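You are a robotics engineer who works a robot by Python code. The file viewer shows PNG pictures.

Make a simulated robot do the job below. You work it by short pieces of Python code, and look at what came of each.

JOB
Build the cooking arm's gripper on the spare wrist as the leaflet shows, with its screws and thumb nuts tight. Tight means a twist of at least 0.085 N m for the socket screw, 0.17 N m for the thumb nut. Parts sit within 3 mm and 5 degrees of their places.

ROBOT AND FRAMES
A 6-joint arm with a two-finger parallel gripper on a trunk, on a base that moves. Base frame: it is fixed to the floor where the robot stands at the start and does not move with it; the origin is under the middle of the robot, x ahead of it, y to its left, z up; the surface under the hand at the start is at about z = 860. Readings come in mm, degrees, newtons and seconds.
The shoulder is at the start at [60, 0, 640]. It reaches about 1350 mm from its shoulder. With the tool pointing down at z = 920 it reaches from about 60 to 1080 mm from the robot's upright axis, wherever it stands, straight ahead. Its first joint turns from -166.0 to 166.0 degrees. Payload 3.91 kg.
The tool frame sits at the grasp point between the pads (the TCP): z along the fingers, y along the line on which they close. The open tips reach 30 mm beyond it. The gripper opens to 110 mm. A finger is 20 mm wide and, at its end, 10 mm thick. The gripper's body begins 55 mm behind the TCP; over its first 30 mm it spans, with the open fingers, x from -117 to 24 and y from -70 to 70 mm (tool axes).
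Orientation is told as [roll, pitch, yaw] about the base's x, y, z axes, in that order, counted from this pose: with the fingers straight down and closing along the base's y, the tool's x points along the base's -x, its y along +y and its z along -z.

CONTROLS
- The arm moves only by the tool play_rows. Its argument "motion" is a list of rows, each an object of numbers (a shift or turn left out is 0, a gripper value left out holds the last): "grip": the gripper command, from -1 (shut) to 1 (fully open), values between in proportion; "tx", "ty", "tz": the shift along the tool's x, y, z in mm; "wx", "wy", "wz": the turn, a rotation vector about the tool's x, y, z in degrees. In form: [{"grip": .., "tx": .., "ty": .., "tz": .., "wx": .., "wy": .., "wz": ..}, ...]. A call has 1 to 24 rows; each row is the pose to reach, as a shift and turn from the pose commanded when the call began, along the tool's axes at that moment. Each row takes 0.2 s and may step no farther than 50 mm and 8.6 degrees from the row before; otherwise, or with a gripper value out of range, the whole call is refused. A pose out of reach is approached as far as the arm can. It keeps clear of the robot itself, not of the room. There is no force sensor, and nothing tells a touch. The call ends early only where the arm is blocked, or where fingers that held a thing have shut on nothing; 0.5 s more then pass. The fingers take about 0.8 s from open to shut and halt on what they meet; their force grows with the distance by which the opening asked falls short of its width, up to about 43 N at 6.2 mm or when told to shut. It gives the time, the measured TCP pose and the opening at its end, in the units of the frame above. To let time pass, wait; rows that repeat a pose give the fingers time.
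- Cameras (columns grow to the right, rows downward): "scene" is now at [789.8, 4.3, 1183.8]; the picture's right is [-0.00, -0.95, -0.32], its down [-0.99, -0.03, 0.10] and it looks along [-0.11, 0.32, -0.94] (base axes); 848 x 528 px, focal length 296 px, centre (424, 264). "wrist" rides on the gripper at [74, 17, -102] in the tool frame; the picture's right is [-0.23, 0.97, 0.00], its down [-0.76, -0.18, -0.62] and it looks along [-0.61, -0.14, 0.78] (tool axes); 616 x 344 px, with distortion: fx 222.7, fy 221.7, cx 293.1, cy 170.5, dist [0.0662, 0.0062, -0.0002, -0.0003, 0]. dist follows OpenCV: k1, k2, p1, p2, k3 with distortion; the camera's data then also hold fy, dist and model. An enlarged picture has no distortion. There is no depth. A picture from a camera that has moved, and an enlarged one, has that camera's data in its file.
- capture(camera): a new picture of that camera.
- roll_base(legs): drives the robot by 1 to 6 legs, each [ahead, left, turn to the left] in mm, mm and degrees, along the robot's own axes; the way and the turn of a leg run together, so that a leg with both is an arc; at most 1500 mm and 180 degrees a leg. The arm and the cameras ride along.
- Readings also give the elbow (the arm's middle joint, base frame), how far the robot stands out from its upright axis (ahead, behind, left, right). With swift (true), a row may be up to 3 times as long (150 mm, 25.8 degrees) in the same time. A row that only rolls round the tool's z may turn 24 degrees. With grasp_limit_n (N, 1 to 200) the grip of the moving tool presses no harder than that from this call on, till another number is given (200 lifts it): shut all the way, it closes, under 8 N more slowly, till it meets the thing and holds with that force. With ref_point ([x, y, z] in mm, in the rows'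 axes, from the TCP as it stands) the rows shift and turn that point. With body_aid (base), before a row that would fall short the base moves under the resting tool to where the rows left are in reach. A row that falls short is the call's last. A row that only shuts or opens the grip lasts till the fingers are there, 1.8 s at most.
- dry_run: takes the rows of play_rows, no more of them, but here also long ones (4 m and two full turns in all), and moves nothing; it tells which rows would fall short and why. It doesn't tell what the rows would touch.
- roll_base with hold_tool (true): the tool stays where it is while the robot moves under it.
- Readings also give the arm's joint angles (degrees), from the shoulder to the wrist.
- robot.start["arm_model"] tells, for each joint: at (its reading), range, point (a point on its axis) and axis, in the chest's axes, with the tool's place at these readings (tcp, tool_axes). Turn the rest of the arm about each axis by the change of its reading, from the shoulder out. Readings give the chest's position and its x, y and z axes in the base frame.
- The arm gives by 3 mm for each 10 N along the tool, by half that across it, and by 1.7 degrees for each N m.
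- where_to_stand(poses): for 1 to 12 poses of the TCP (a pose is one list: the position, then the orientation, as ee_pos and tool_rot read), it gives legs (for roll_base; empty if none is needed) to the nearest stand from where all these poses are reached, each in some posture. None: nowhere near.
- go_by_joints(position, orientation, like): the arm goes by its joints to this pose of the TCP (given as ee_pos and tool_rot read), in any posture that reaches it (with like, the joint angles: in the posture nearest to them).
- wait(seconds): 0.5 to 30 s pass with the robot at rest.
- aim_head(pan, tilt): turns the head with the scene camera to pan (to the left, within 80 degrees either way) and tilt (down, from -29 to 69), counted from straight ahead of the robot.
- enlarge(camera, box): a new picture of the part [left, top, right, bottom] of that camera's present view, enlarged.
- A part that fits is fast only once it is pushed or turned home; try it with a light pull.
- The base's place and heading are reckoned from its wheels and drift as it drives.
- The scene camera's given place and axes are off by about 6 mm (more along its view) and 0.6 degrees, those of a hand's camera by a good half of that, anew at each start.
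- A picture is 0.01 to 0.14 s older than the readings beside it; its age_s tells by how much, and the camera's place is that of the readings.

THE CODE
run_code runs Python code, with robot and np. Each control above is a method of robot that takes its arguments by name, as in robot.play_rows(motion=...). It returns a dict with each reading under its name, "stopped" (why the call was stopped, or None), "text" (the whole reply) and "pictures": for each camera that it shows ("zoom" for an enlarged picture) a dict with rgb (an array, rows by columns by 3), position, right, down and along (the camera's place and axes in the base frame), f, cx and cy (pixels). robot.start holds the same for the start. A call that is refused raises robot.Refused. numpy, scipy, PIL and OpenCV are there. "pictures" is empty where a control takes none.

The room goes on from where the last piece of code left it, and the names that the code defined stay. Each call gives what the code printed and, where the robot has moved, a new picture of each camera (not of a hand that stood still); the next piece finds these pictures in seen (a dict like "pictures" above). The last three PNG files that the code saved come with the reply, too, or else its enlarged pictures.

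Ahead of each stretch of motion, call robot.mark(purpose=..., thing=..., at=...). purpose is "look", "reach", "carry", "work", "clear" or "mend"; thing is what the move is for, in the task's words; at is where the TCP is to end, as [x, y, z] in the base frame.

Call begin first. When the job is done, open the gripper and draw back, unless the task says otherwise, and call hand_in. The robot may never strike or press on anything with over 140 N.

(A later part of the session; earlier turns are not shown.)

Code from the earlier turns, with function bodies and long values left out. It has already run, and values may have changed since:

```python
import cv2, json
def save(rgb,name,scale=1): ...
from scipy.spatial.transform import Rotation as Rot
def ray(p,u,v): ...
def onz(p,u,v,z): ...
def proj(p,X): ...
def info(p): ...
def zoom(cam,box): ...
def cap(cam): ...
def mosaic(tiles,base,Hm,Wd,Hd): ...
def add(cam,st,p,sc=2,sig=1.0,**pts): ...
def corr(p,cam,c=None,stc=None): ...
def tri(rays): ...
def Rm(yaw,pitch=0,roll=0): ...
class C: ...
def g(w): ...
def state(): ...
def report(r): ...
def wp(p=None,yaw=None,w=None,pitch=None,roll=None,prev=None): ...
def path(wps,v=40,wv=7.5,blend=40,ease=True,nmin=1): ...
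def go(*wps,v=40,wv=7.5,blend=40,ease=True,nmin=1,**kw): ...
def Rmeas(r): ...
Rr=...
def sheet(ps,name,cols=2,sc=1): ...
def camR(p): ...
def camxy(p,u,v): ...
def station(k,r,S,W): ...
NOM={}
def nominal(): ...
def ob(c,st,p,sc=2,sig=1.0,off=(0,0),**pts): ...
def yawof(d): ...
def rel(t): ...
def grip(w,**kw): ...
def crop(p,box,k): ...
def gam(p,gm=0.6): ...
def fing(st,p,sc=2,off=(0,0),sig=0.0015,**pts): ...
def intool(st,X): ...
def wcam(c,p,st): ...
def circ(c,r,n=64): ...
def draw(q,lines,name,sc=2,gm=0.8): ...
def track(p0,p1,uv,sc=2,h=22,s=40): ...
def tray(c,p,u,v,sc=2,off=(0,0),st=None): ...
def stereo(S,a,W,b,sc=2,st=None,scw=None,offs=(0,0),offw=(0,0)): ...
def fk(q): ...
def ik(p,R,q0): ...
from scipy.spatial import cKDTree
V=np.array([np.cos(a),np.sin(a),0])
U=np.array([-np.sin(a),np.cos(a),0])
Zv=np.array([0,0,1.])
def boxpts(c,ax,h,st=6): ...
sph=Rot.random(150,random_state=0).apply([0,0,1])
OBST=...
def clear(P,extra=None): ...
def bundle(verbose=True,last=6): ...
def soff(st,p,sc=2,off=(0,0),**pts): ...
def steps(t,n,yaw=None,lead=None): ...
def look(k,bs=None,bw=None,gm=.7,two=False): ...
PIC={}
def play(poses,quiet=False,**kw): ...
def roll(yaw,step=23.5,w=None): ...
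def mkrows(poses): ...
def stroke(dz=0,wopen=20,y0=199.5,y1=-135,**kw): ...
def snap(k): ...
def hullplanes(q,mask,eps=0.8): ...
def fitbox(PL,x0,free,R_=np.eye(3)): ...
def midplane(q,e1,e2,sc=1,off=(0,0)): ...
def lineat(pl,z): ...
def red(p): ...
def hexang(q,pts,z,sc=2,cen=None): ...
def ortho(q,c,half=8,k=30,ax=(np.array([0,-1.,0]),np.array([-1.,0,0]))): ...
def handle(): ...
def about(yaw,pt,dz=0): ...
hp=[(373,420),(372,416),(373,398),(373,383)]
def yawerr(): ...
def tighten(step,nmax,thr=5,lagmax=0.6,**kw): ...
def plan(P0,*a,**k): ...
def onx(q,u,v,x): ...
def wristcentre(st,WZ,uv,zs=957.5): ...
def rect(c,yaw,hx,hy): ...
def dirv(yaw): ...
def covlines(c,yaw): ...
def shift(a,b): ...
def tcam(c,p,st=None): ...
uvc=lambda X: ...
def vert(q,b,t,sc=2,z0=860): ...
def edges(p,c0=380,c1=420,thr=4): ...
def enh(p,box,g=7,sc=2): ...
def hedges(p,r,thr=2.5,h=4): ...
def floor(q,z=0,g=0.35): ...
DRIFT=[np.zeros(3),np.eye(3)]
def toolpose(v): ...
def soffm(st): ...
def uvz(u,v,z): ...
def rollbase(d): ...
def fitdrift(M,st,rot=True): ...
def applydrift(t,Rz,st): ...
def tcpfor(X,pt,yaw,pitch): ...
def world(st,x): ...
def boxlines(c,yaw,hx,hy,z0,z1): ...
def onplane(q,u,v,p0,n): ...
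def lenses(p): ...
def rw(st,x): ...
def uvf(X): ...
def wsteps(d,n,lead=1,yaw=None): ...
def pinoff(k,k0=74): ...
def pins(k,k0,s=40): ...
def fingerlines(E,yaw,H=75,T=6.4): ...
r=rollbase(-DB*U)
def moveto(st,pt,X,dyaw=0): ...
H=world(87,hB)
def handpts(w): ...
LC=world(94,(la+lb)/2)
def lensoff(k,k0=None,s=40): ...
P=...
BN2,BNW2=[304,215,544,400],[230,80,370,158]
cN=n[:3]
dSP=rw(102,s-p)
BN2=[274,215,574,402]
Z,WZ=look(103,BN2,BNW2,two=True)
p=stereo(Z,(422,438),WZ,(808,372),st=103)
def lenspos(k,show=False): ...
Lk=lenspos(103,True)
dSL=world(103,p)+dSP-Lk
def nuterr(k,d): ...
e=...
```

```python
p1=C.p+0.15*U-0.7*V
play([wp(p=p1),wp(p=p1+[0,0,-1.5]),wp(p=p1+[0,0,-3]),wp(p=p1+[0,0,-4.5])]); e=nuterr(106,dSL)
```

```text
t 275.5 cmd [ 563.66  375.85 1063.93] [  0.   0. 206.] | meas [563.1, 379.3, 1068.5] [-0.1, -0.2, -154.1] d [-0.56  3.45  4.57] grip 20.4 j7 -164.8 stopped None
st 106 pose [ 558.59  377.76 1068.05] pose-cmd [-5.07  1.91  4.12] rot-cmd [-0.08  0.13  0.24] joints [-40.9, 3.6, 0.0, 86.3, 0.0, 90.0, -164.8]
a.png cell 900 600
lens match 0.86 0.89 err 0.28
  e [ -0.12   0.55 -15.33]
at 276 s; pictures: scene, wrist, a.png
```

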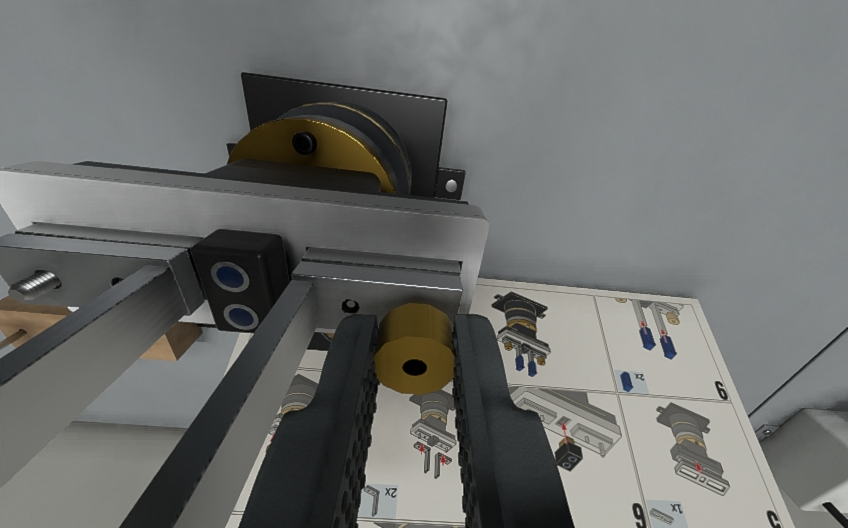

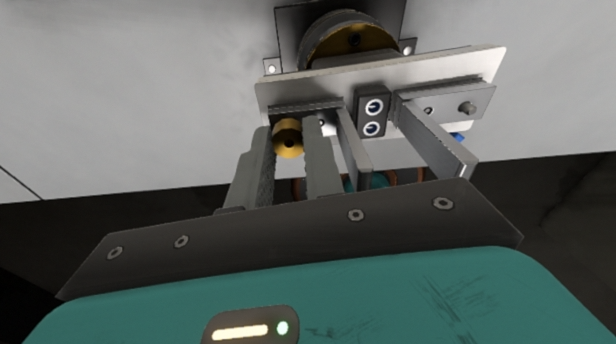

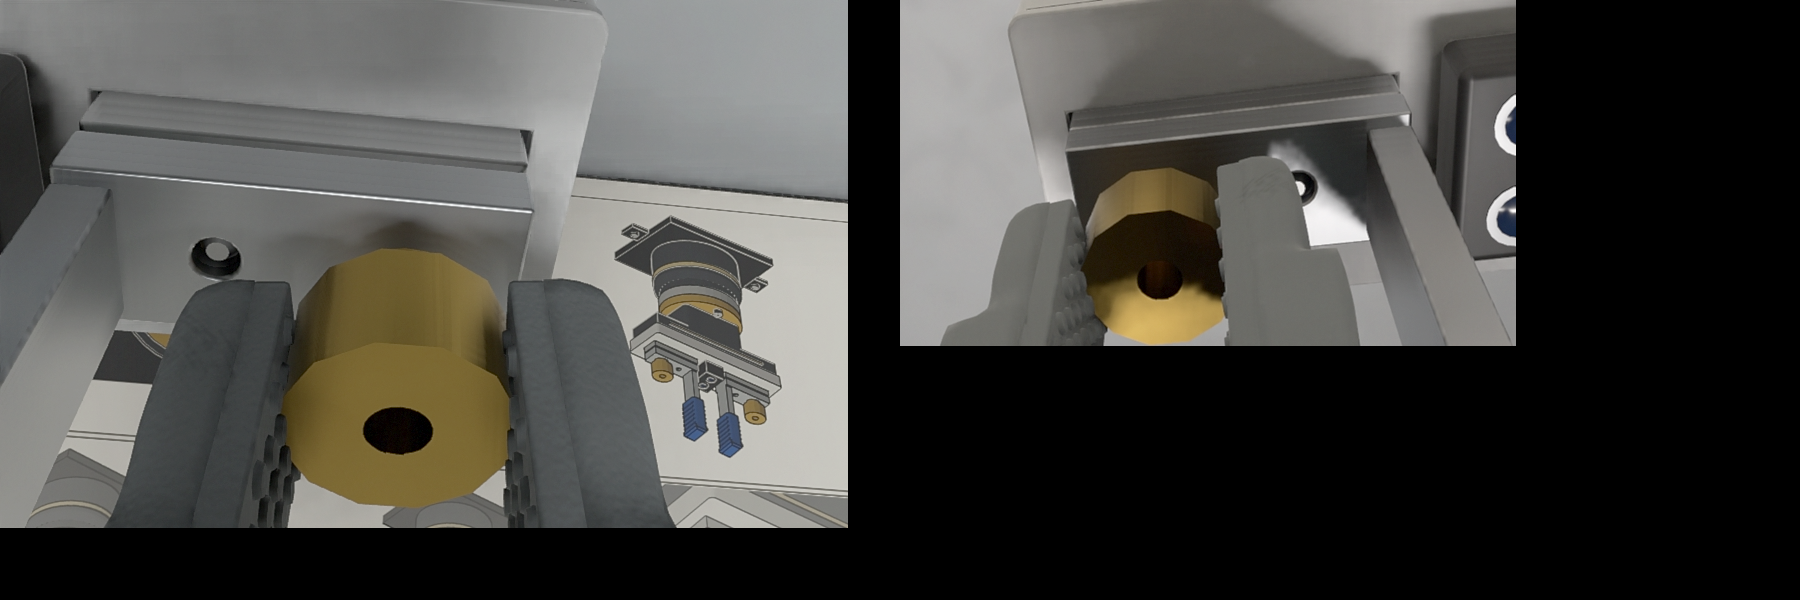

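```python
AX=world(106,cN)+e[0]*U+e[1]*V; print(AX); cxy=AX[:2]-[-5.0,1.9]
robot.mark(purpose='work',thing='thumb nut',at=[558,377,1062])
r=robot.aim_head(pan=0,tilt=-29); C.last=r; H=r['pictures']['scene']; Rr=Rmeas(r); print(r['head pan, tilt'],Rr.T@(H['position']-r['ee_pos']),r['stands out'])
OBS2={k:OBST[k] for k in ('leaflet',)}
hp=np.vstack([np.array([-152,0,-55])+35*sph,np.array([-130,0,-90])+40*sph])
print(min(cKDTree(OBST['leaflet']).query(AX+[0,0,13]+hp@Rm(y).T)[0].min() for y in range(-120,206,10)))
def wpose():
    W=zoom('wrist',[230,95,350,162]); r=C.last; R=Rot.from_matrix([Rmeas(r),camR(info(W))@NOM['w'][1].T]).mean().as_matrix(); p=(np.array(r['ee_pos'])+W['position']-R@NOM['w'][0])/2
    p,R=DRIFT[1]@p+DRIFT[0],DRIFT[1]@R; return p,np.degrees(Rot.from_matrix(R@Rm(*C.e).T).as_rotvec())[2],W
def turnrows(p,y0,y1): return [wp(p=p,w=0,yaw=y0-8)]+[wp(p=p,w=0,yaw=y) for y in np.linspace(y0-8,y1,int(np.ceil((y0-8-y1)/23.6))+1)[1:]]
P=turnrows(np.array([*cxy,C.p[2]]),206,-124); print(robot.dry_run(motion=mkrows(P))['text'])
```

```text
[ 557.98  377.32 1049.28]
Traceback (most recent call last):
  File "code161", line 3, in <module>
    r=robot.aim_head(pan=0,tilt=-29); C.last=r; H=r['pictures']['scene']; Rr=Rmeas(r); print(r['head pan, tilt'],Rr.T@(H['position']-r['ee_pos']),r['stands out'])
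                                                  ~~~~~~~~~~~~~^^^^^^^^^
KeyError: 'scene'
at 277 s; pictures: scene, wrist
```

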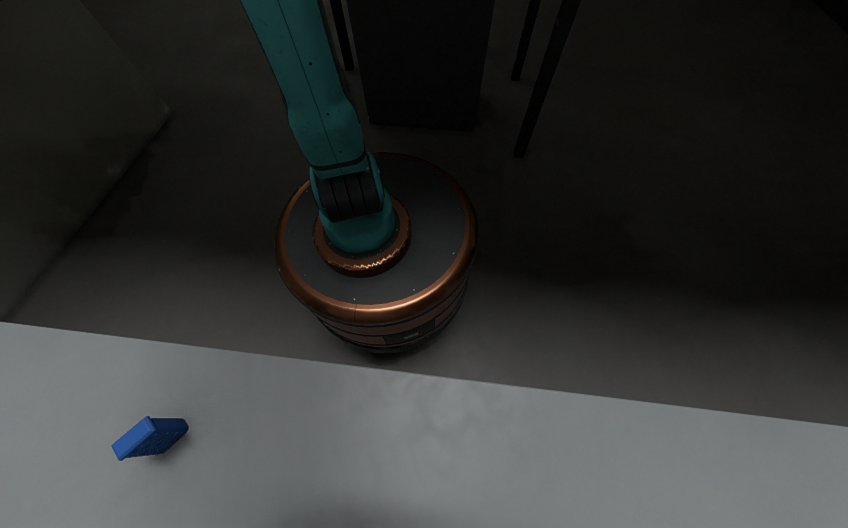

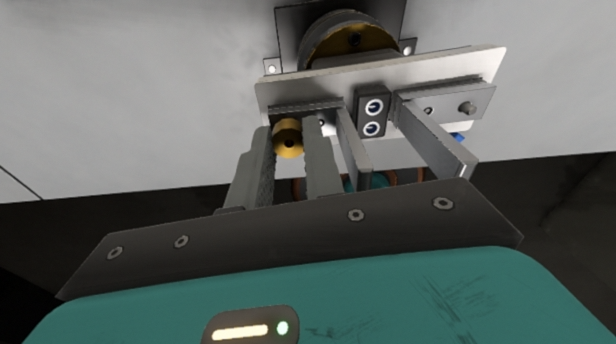

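```python
H=cap('scene'); Rr=Rmeas(r); print(r['head pan, tilt'],Rr.T@(H['position']-r['ee_pos']),r['stands out'],r['ee_pos'])
H106p=zoom('scene',[80,395,221,483])
hp=np.vstack([np.array([-152,0,-55])+35*sph,np.array([-130,0,-90])+40*sph])
print(min(cKDTree(OBST['leaflet']).query(AX+[0,0,13]+hp@Rm(y).T)[0].min() for y in range(-120,206,10)))
def wpose():
    W=zoom('wrist',[230,95,350,162]); r=C.last; R=Rot.from_matrix([Rmeas(r),camR(info(W))@NOM['w'][1].T]).mean().as_matrix(); p=(np.array(r['ee_pos'])+W['position']-R@NOM['w'][0])/2
    p,R=DRIFT[1]@p+DRIFT[0],DRIFT[1]@R; return p,np.degrees(Rot.from_matrix(R@Rm(*C.e).T).as_rotvec())[2],W
def turnrows(p,y0,y1): return [wp(p=p,w=0,yaw=y0-8)]+[wp(p=p,w=0,yaw=y) for y in np.linspace(y0-8,y1,int(np.ceil((y0-8-y1)/23.6))+1)[1:]]
P=turnrows(np.array([*cxy,C.p[2]]),206,-124); print(robot.dry_run(motion=mkrows(P))['text']); print(wpose()[:2])
```

```text
[0.0, -28.6] [-152.52    0.15  -57.33] [638.0, 305.0, 476.0, 305.0] [563.1, 379.3, 1068.5]
32.73811258320373
every row is in reach
(array([ 558.51,  377.86, 1068.11]), np.float64(0.24270348054679114))
at 277 s; pictures: scene, wrist, 886_zoom.png, 888_zoom.png
```

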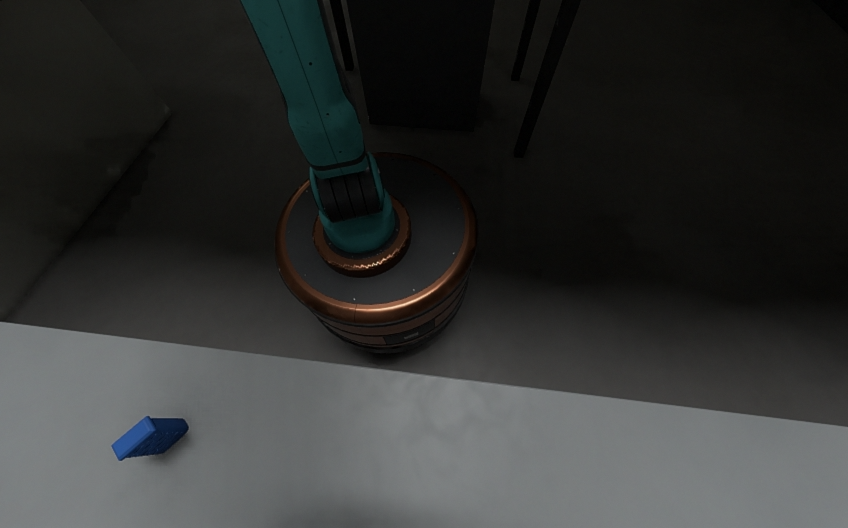

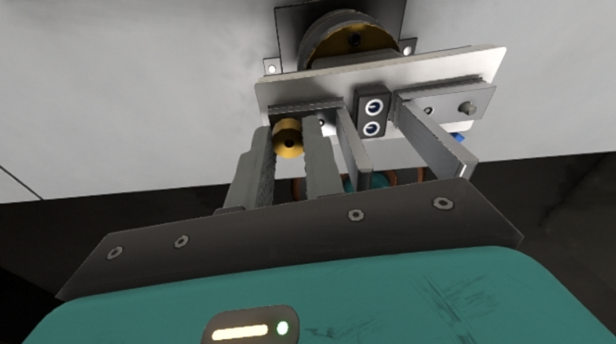

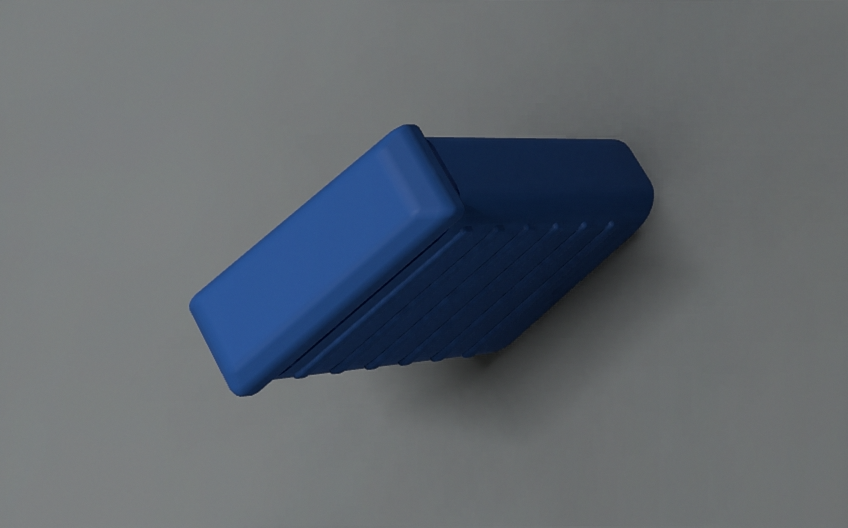

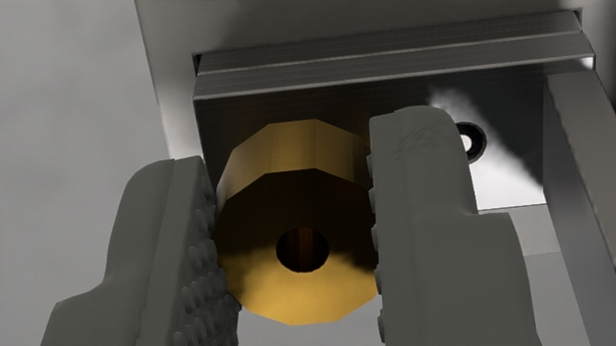

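```python
play(P); p,lag,W1=wpose(); print(p,p-C.p,lag); save(gam(W1,.7)['rgb'],'a.png')
```

```text
t 280.8 cmd [ 562.98  375.42 1063.93] [   0.    0. -124.] | meas [563.4, 379.9, 1066.2] [0.3, 0.3, -123.6] d [0.42 4.48 2.27] grip 20.4 j7 165.0 stopped None
[ 559.19  378.04 1066.83] [-3.79  2.62  2.9 ] 0.6933424718931543
at 281 s; pictures: scene, wrist, a.png
```

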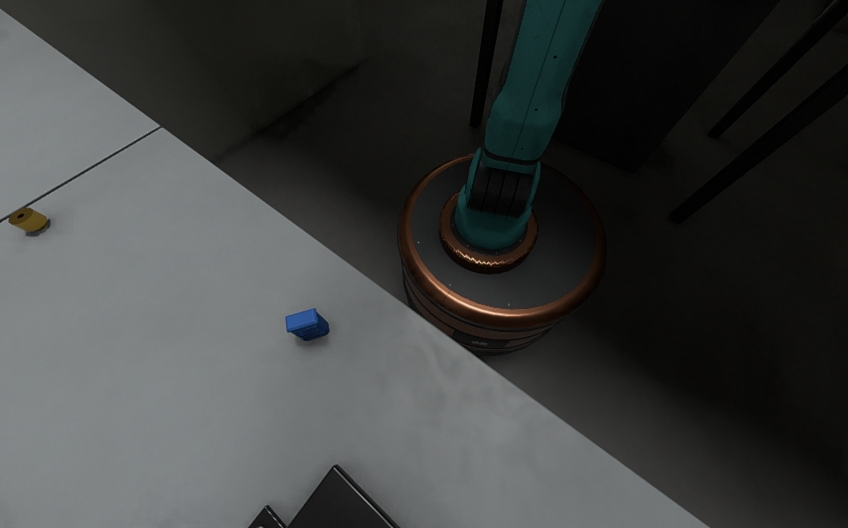

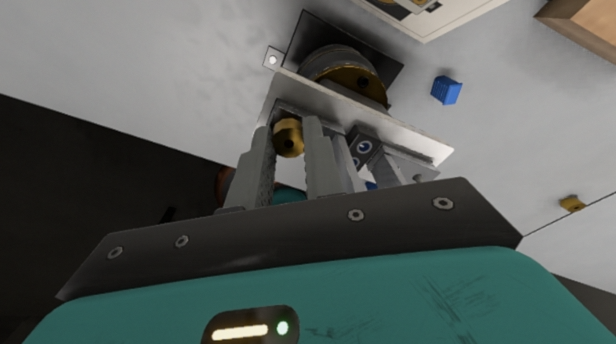

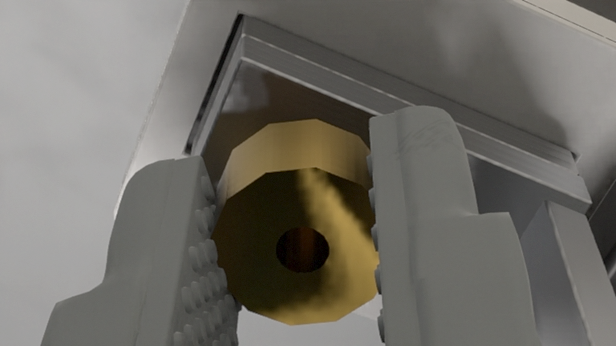

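```python
def nutz(W,p):
    return p
def nstroke(dz=0.92,y0=206,y1=-124,wopen=27,dxy=(0,0)):
    play([wp(w=wopen)]+roll(y0,w=wopen),quiet=True); po,lo,Wo=wpose(); wo=C.last['grip_width']
    play([wp(w=0)]+turnrows(C.p+[*dxy,-dz],y0,y1),quiet=True); p,lag,W=wpose()
    print('t',C.last['t'],'open at',po,wo,'| end',p,'p-cmd',p-C.p,'lag',round(lag,2),'grip',C.last['grip_width']); return Wo,W,p,lag
a=nstroke(dz=0.5); sheet([gam(a[0],.7),gam(a[1],.7)],'a.png')
```

```text
t 288.8 open at [ 557.53  376.93 1066.62] 27.3 | end [ 557.62  378.39 1064.55] p-cmd [-5.36  2.97  1.12] lag 0.34 grip 21.3
a.png cell 700 400
at 289 s; pictures: scene, wrist, a.png
```

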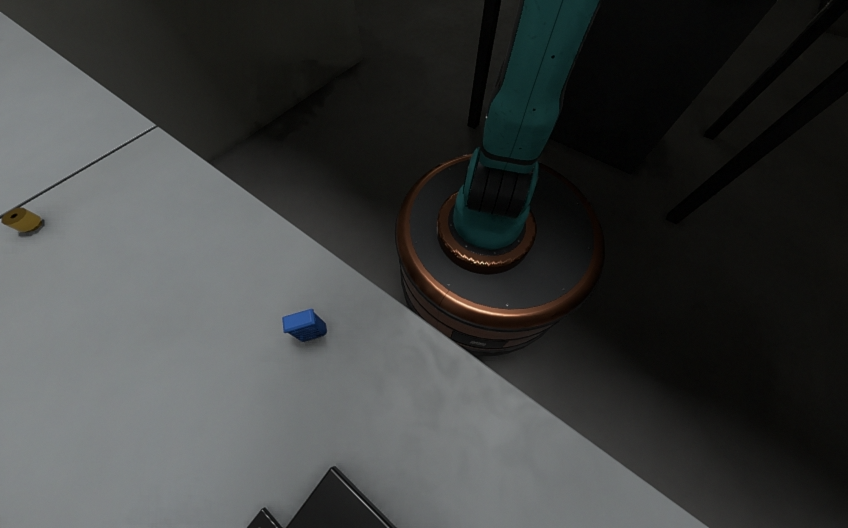

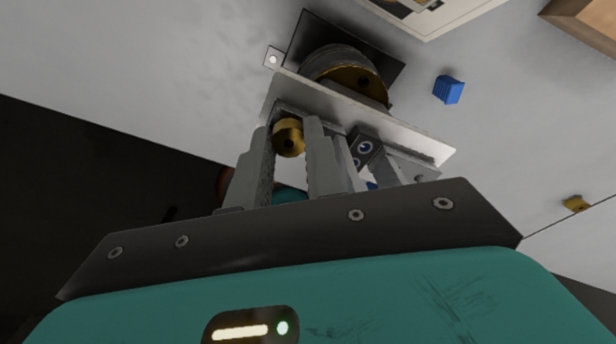

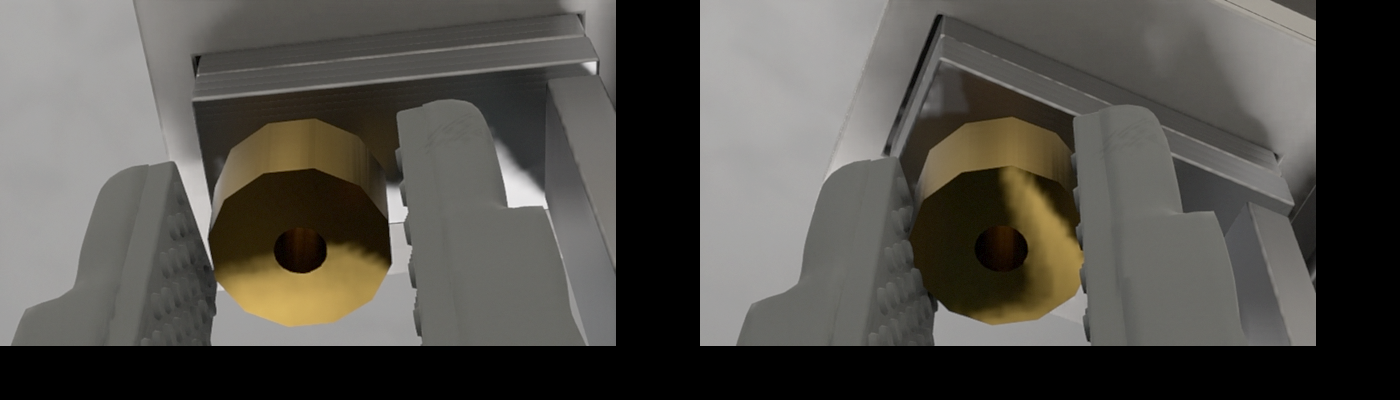

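```python
def holec(W,c=(301,248),rad=45):
    a=W['rgb'].astype(np.float32); x0,y0=int(c[0]-rad),int(c[1]-rad); g_=a[y0:y0+2*rad,x0:x0+2*rad,1]; g_=cv2.GaussianBlur(np.log(g_+3),(0,0),1); gy,gx=np.gradient(g_); best=[]
    th=np.linspace(0,2*np.pi,60,endpoint=False)
    def sc(v):
        X=(v[0]+26.3*np.cos(th)).astype(np.float32)[None]; Y=(v[1]+23*np.sin(th)).astype(np.float32)[None]
        return (cv2.remap(gx,X,Y,1)*np.cos(th)+cv2.remap(gy,X,Y,1)*np.sin(th)).clip(-.15,.15).sum()
    G_=[(sc((x,y)),x,y) for x in np.arange(rad-16,rad+16,.5) for y in np.arange(rad-16,rad+16,.5)]; _,x,y=max(G_); return (x0+x+.5,y0+y+.5)
def nutheight(W,W0,uv0,X3,axis):
    q=tcam('w',W); R=DRIFT[1]@camR(info(W))@NOM['w'][1].T; uv=[track(W0,W,u,sc=1,h=14,s=22) if W is not W0 else u for u in uv0]
    ds=[R@ray(q,*u)[1] for u in uv]; cam,er=tri([(X,-d) for X,d in zip(X3,ds)]); hc=holec(W); X,e2=tri([(cam,R@ray(q,*hc)[1]),(axis,Zv)]); return round(X[2]-X3[0][2],2),np.round(hc,1),round(2*e2[0],2)
XL=[71.1*U+10.3*V,17.8*U+10.3*V]; axL=57.85*U
uvL=[(244,57),(588,204)]
LOG=[W1,a[1]]
for W in LOG: print(nutheight(W,W1,uvL,XL,axL))
def nstroke(dz=0.92,y0=206,y1=-124,wopen=27,dxy=(0,0),lim=20):
    play([wp(w=wopen)]+roll(y0,w=wopen),quiet=True); po,lo,Wo=wpose(); wo=C.last['grip_width']
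    play([wp(w=0)]+turnrows(C.p+[*dxy,-dz],y0,y1),quiet=True,grasp_limit_n=lim); p,lag,W=wpose()
    print('t',C.last['t'],'open at',po,wo,'| end',p,'p-cmd',p-C.p,'lag',round(lag,2),'grip',C.last['grip_width']); return Wo,W,p,lag
ims=[]
for i in range(2):
    a=nstroke(dz=1.1); LOG.append(a[1]); h=nutheight(a[1],W1,uvL,XL,axL); print(h); ims+=[gam(a[0],.7),gam(a[1],.7)]
    if h[0]<18.8 or a[3]>0.9: break
sheet(ims,'a.png')
```

```text
(np.float64(24.31), array([302., 250.]), 0.13)
(np.float64(23.05), array([302., 248.]), 0.02)
t 296.8 open at [ 558.17  376.09 1065.51] 27.0 | end [ 557.39  376.92 1063.31] p-cmd [-5.59  1.5   0.99] lag 0.33 grip 21.6
(np.float64(22.29), array([300.5, 244.5]), 0.07)
t 305.3 open at [ 557.22  377.67 1064.98] 26.8 | end [ 557.56  377.27 1063.46] p-cmd [-5.42  1.85  2.23] lag 0.41 grip 20.6
(np.float64(21.29), array([302.5, 248. ]), 0.04)
a.png cell 700 400
at 305 s; pictures: scene, wrist, a.png
```

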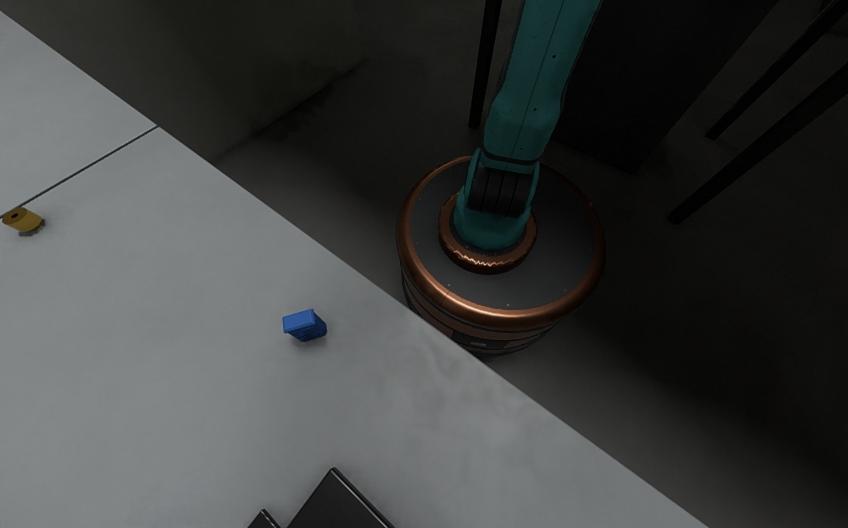

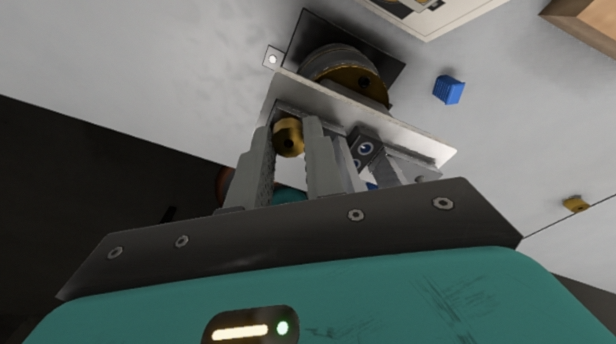

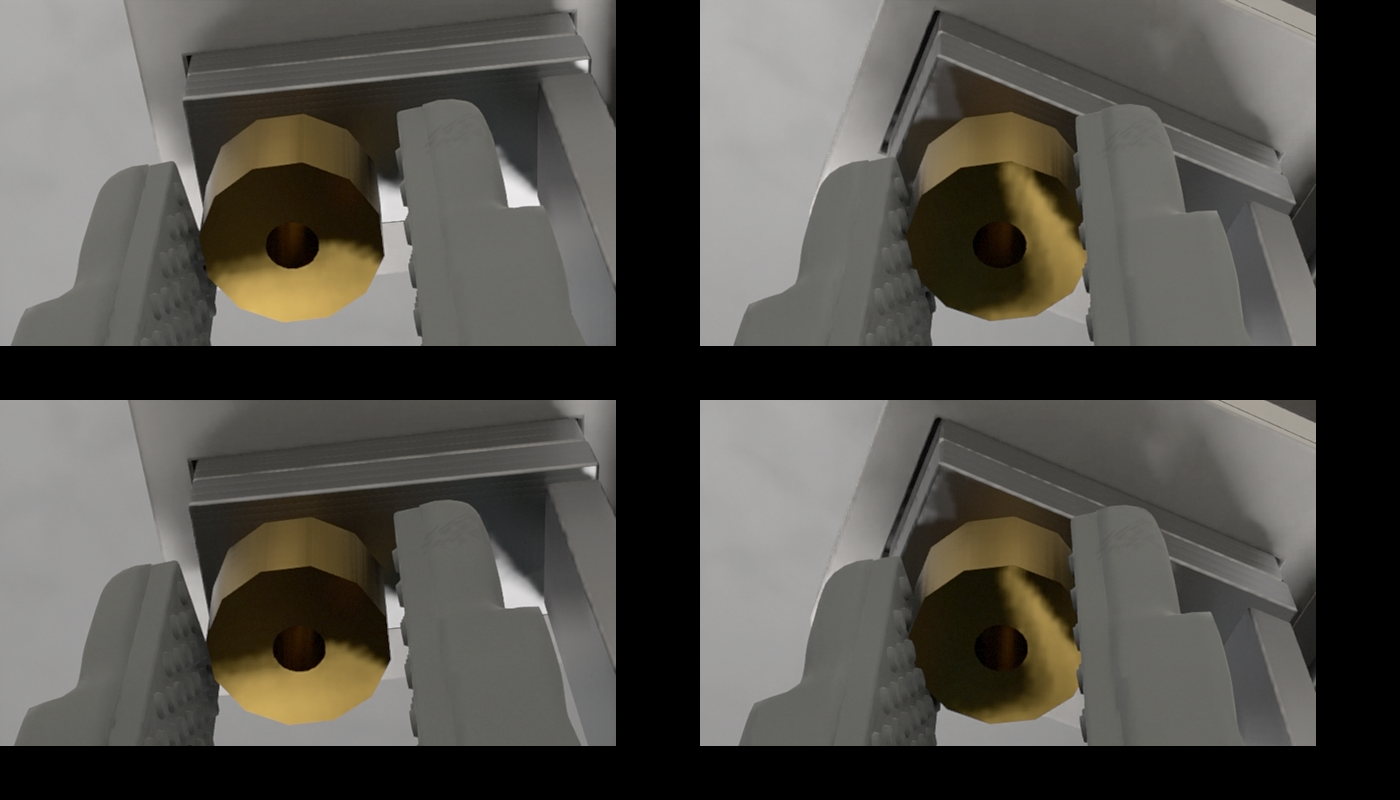

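```python
ims=[]
for i in range(2):
    a=nstroke(dz=0.95); LOG.append(a[1]); h=nutheight(a[1],W1,uvL,XL,axL); print(h); ims+=[gam(a[0],.7),gam(a[1],.7)]
    if a[3]>0.7: break
sheet(ims,'a.png')
```

```text
t 313.3 open at [ 558.41  376.2  1063.45] 26.8 | end [ 558.47  378.55 1062.28] p-cmd [-4.51  3.13  2.01] lag 0.2 grip 20.5
(np.float64(20.47), array([305. , 259.5]), 0.05)
t 321.3 open at [ 557.32  377.29 1063.93] 26.6 | end [ 557.47  377.06 1063.12] p-cmd [-5.52  1.63  3.8 ] lag 0.23 grip 21.4
(np.float64(20.26), array([299.5, 245.5]), 0.11)
a.png cell 700 400
at 321 s; pictures: scene, wrist, a.png
```

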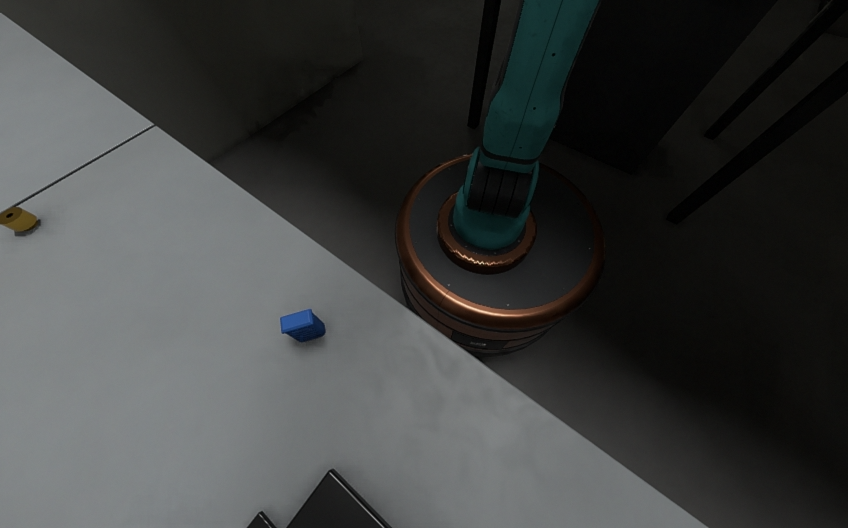

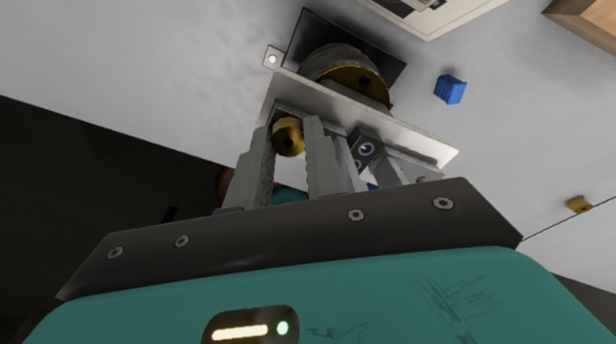

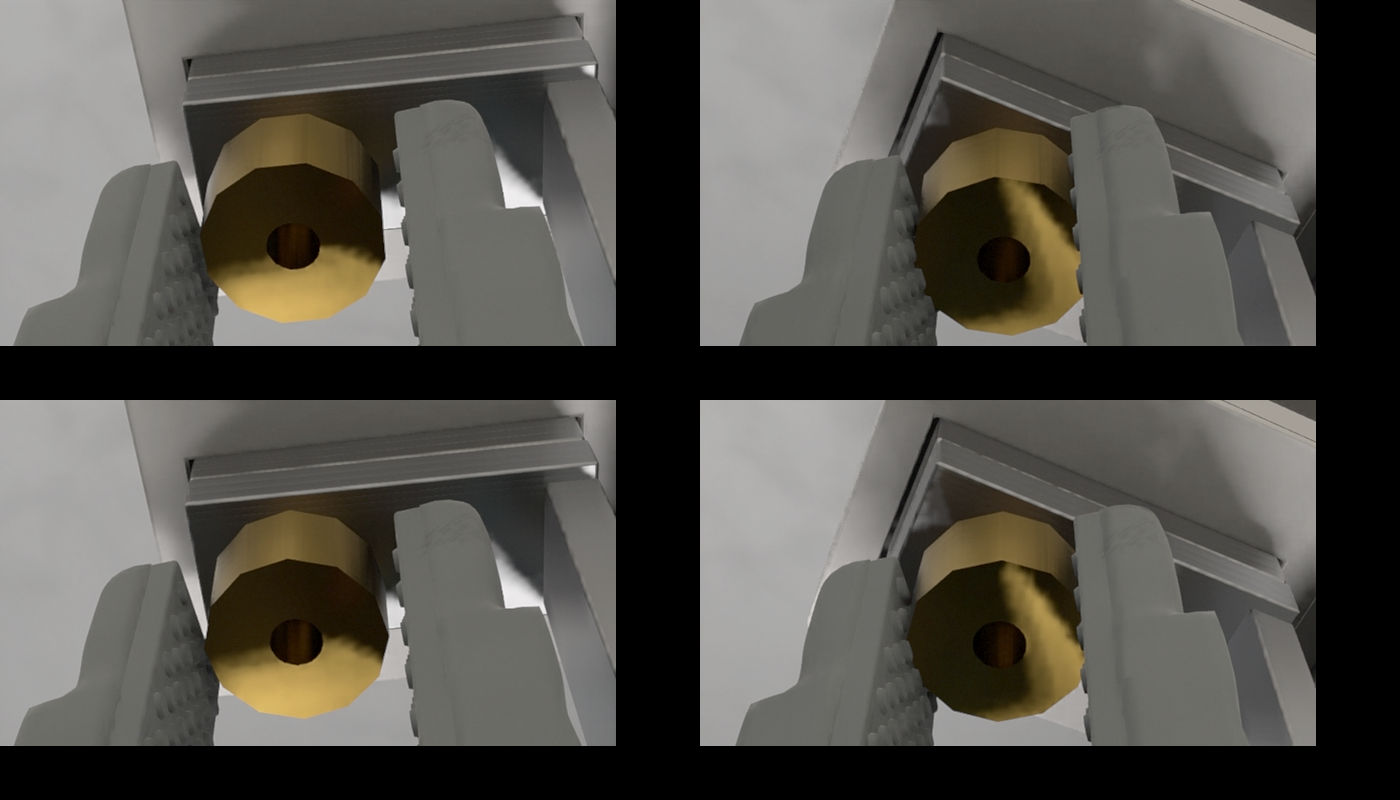

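```python
def nutangle(W):
    hc=holec(W); q=tcam('w',W); c=onz(q,*hc,19.0); o=ortho(q,c,half=14,k=14,ax=(np.array([0,1.,0]),np.array([-1.,0,0])))['rgb'].astype(np.float32)
    g_=cv2.GaussianBlur(np.log(o.sum(2)+10),(0,0),1); gy,gx=np.gradient(g_); best=[]
    for a0 in np.arange(-15,15,.5):
      for rr in (10.9,11.05,11.2,11.35):
        s_=0
        for k in (-2,-1,0,1,2,5,6,7):
            an=np.radians(a0+30*k-90); n_=np.array([np.cos(an),np.sin(an)]); t_=np.array([-n_[1],n_[0]]); Pp=((rr*n_+np.linspace(-2.6,2.6,13)[:,None]*t_+14)*14-.5).astype(np.float32)
            s_+=min(2.0,abs((cv2.remap(gx,Pp[None,:,0],Pp[None,:,1],1)*n_[0]+cv2.remap(gy,Pp[None,:,0],Pp[None,:,1],1)*n_[1]).sum()))
        best.append((s_,a0))
    return max(best)[1]
print([nutangle(W) for W in LOG])
play([wp(w=27)]+roll(206,w=27),quiet=True); po,lo,Wo=wpose(); print(po,nutangle(Wo))
ims=[gam(Wo,.7)]
def part(y1,first=False,dz=0.0):
    P=([wp(w=0)]+turnrows(C.p+[0,0,-dz],C.e[0],y1)) if first else roll(y1,step=23.6)
    play(P,quiet=True); p,lag,W=wpose(); an=nutangle(W); print('yaw',y1,'p',p,'lag',round(lag,2),'grip',C.last['grip_width'],'nut angle',an,'j7',C.last['joint angles'][-1]); ims.append(gam(W,.7)); return lag,an,W
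for i,y in enumerate((127,57,-13,-83,-124)):
    lag,an,W=part(y,i==0,0.3)
    if lag>0.7 or abs(an)>8: break
sheet(ims,'a.png')
```

```text
[np.float64(9.0), np.float64(0.0), np.float64(7.0), np.float64(6.0), np.float64(-8.0), np.float64(1.0)]
[ 559.11  376.48 1061.84] -2.5
yaw 127 p [ 557.55  377.81 1060.41] lag 0.64 grip 21.5 nut angle -13.5 j7 -86.1
a.png cell 700 400
at 328 s; pictures: scene, wrist, a.png
```

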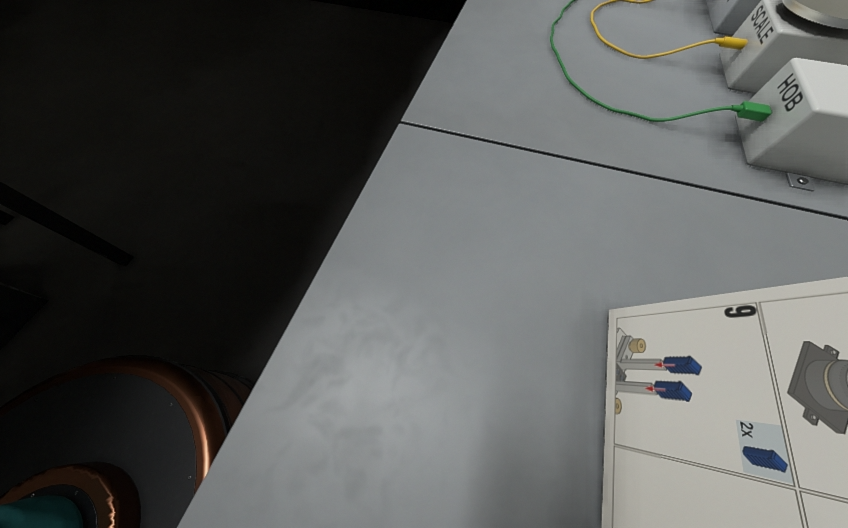

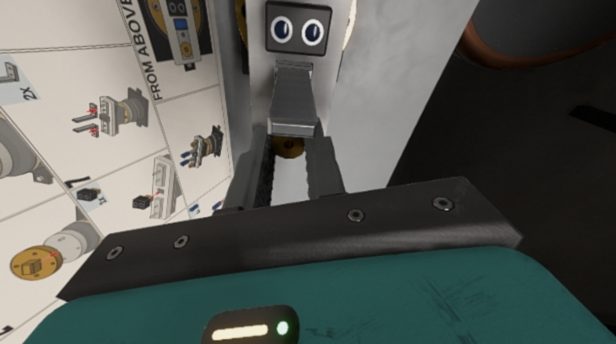

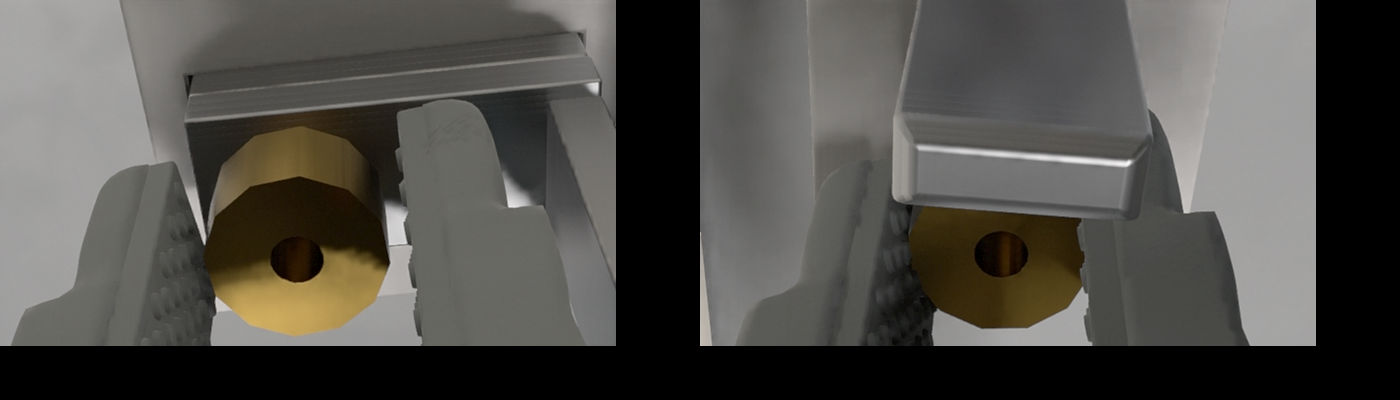

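```python
lag,an,W=part(77)
sheet(ims[1:],'a.png')
```

```text
yaw 77 p [ 557.69  376.02 1061.17] lag 0.77 grip 21.8 nut angle -8.0 j7 -36.4
a.png cell 700 400
at 329 s; pictures: scene, wrist, a.png
```

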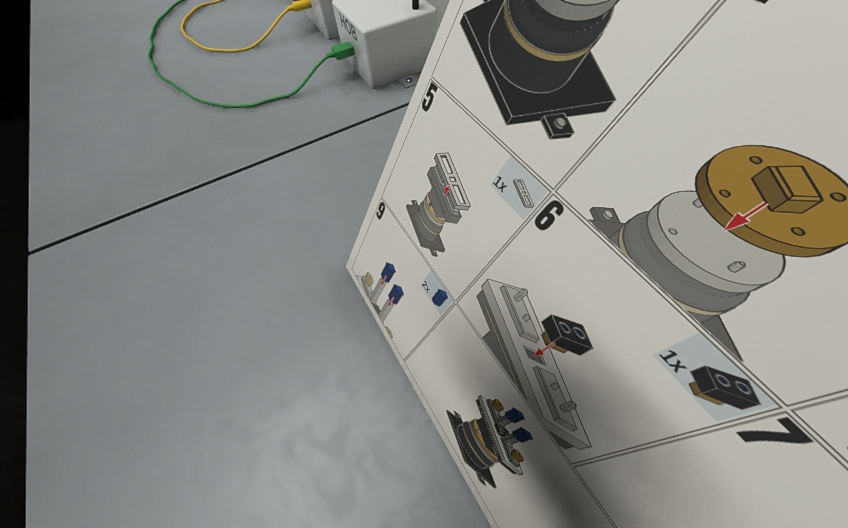

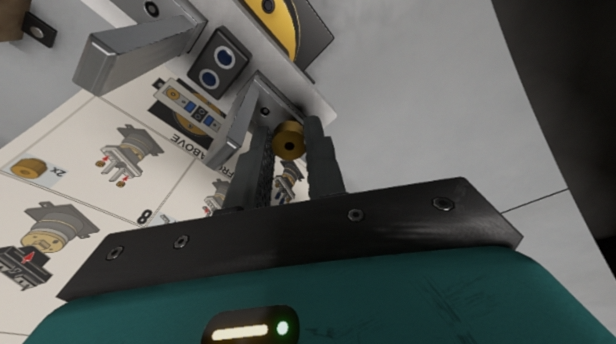

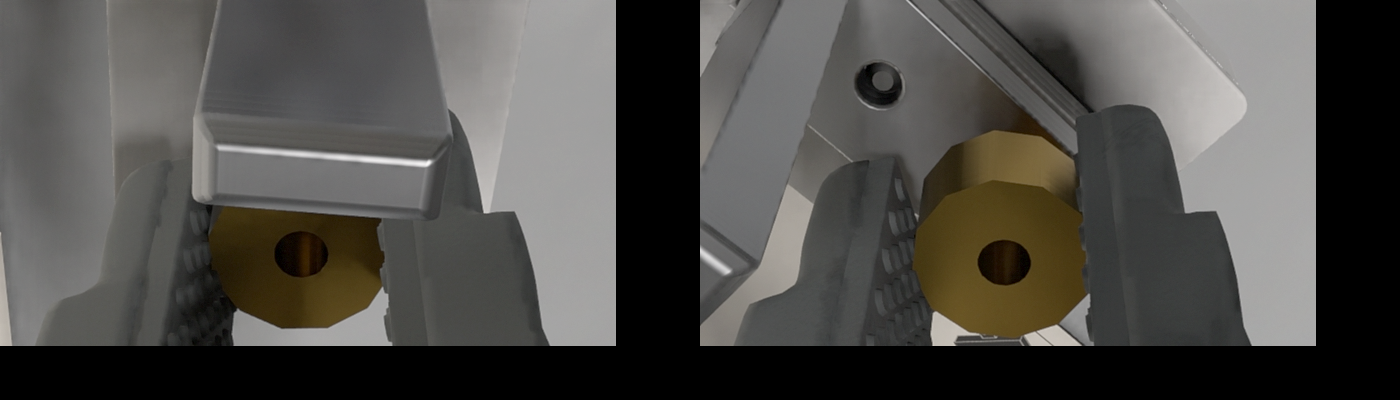

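```python
play([wp(w=0)],quiet=True,grasp_limit_n=200); p,lag,W=wpose(); print(p,lag,nutangle(W),C.last['grip_width'],C.last['joint angles'])
ims=[gam(W,.7)]
for y in (63,49):
    lag,an,W=part(y); print(C.last['joint angles'])
    if lag>1.1: break
sheet(ims,'a.png')
```

```text
[ 557.56  376.06 1062.  ] 0.5942399160148116 -6.0 21.5 [-40.8, 3.3, 0.0, 87.3, 0.1, 89.1, -36.2]
yaw 63 p [ 557.41  376.03 1062.29] lag 0.59 grip 21.5 nut angle 5.5 j7 -22.2
[-40.9, 3.3, 0.0, 87.3, -0.1, 89.1, -22.2]
yaw 49 p [ 557.78  375.71 1061.5 ] lag 0.77 grip 20.4 nut angle -2.0 j7 -8.2
[-41.0, 3.4, 0.0, 87.2, -0.1, 89.3, -8.2]
a.png cell 700 400
at 331 s; pictures: scene, wrist, a.png
```

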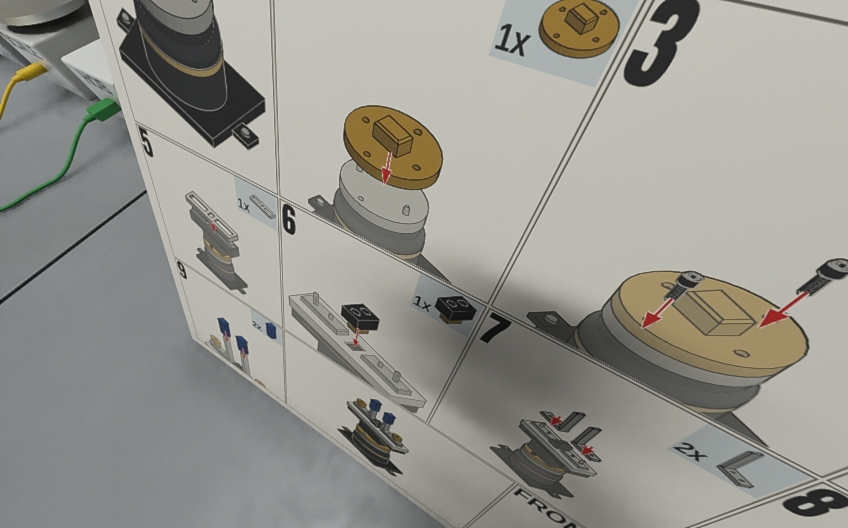

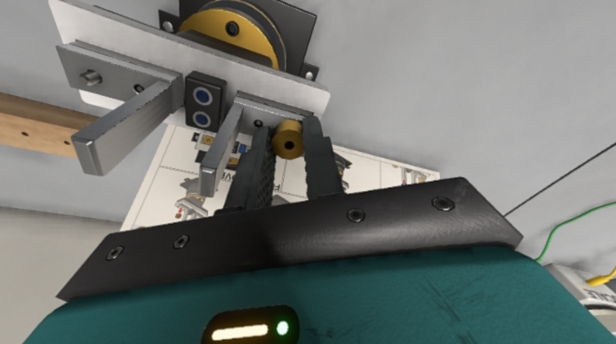

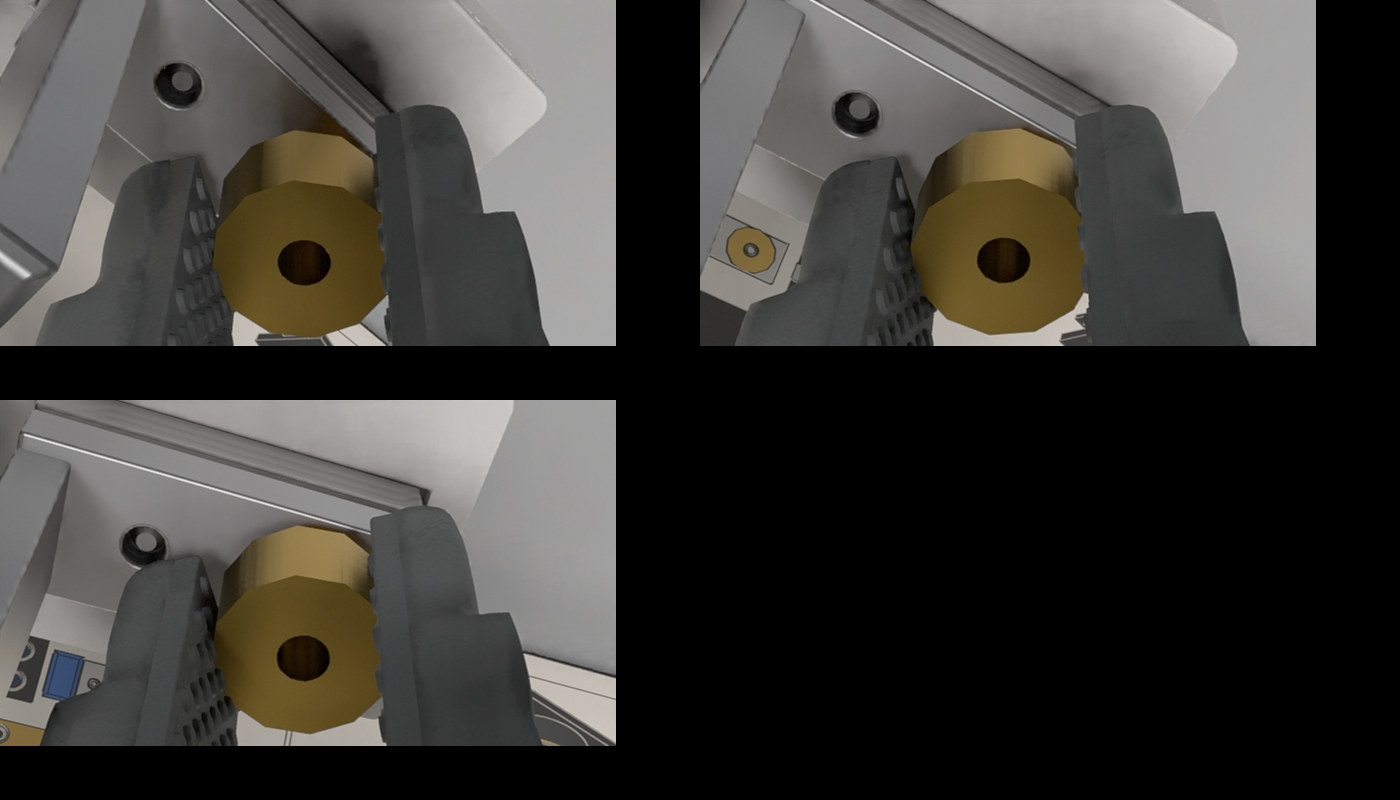

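```python
robot.mark(purpose='look',thing='thumb nut',at=[558,377,1062])
r=robot.aim_head(pan=0,tilt=30); C.last=r; print(r['head pan, tilt'],r['joint angles'],r['grip_width'])
Z,WZ=look(107,BN2,BNW2,two=True)
```

```text
[0.0, 30.0] [-41.0, 3.4, 0.0, 87.2, -0.1, 89.3, -8.2] 20.4
st 107 pose [ 557.85  376.07 1061.53] pose-cmd [-5.14  0.65  2.5 ] rot-cmd [-0.1   0.02  0.65] joints [-41.0, 3.4, 0.0, 87.2, -0.1, 89.3, -8.2]
at 333 s; pictures: scene, wrist, a.png, b.png
```

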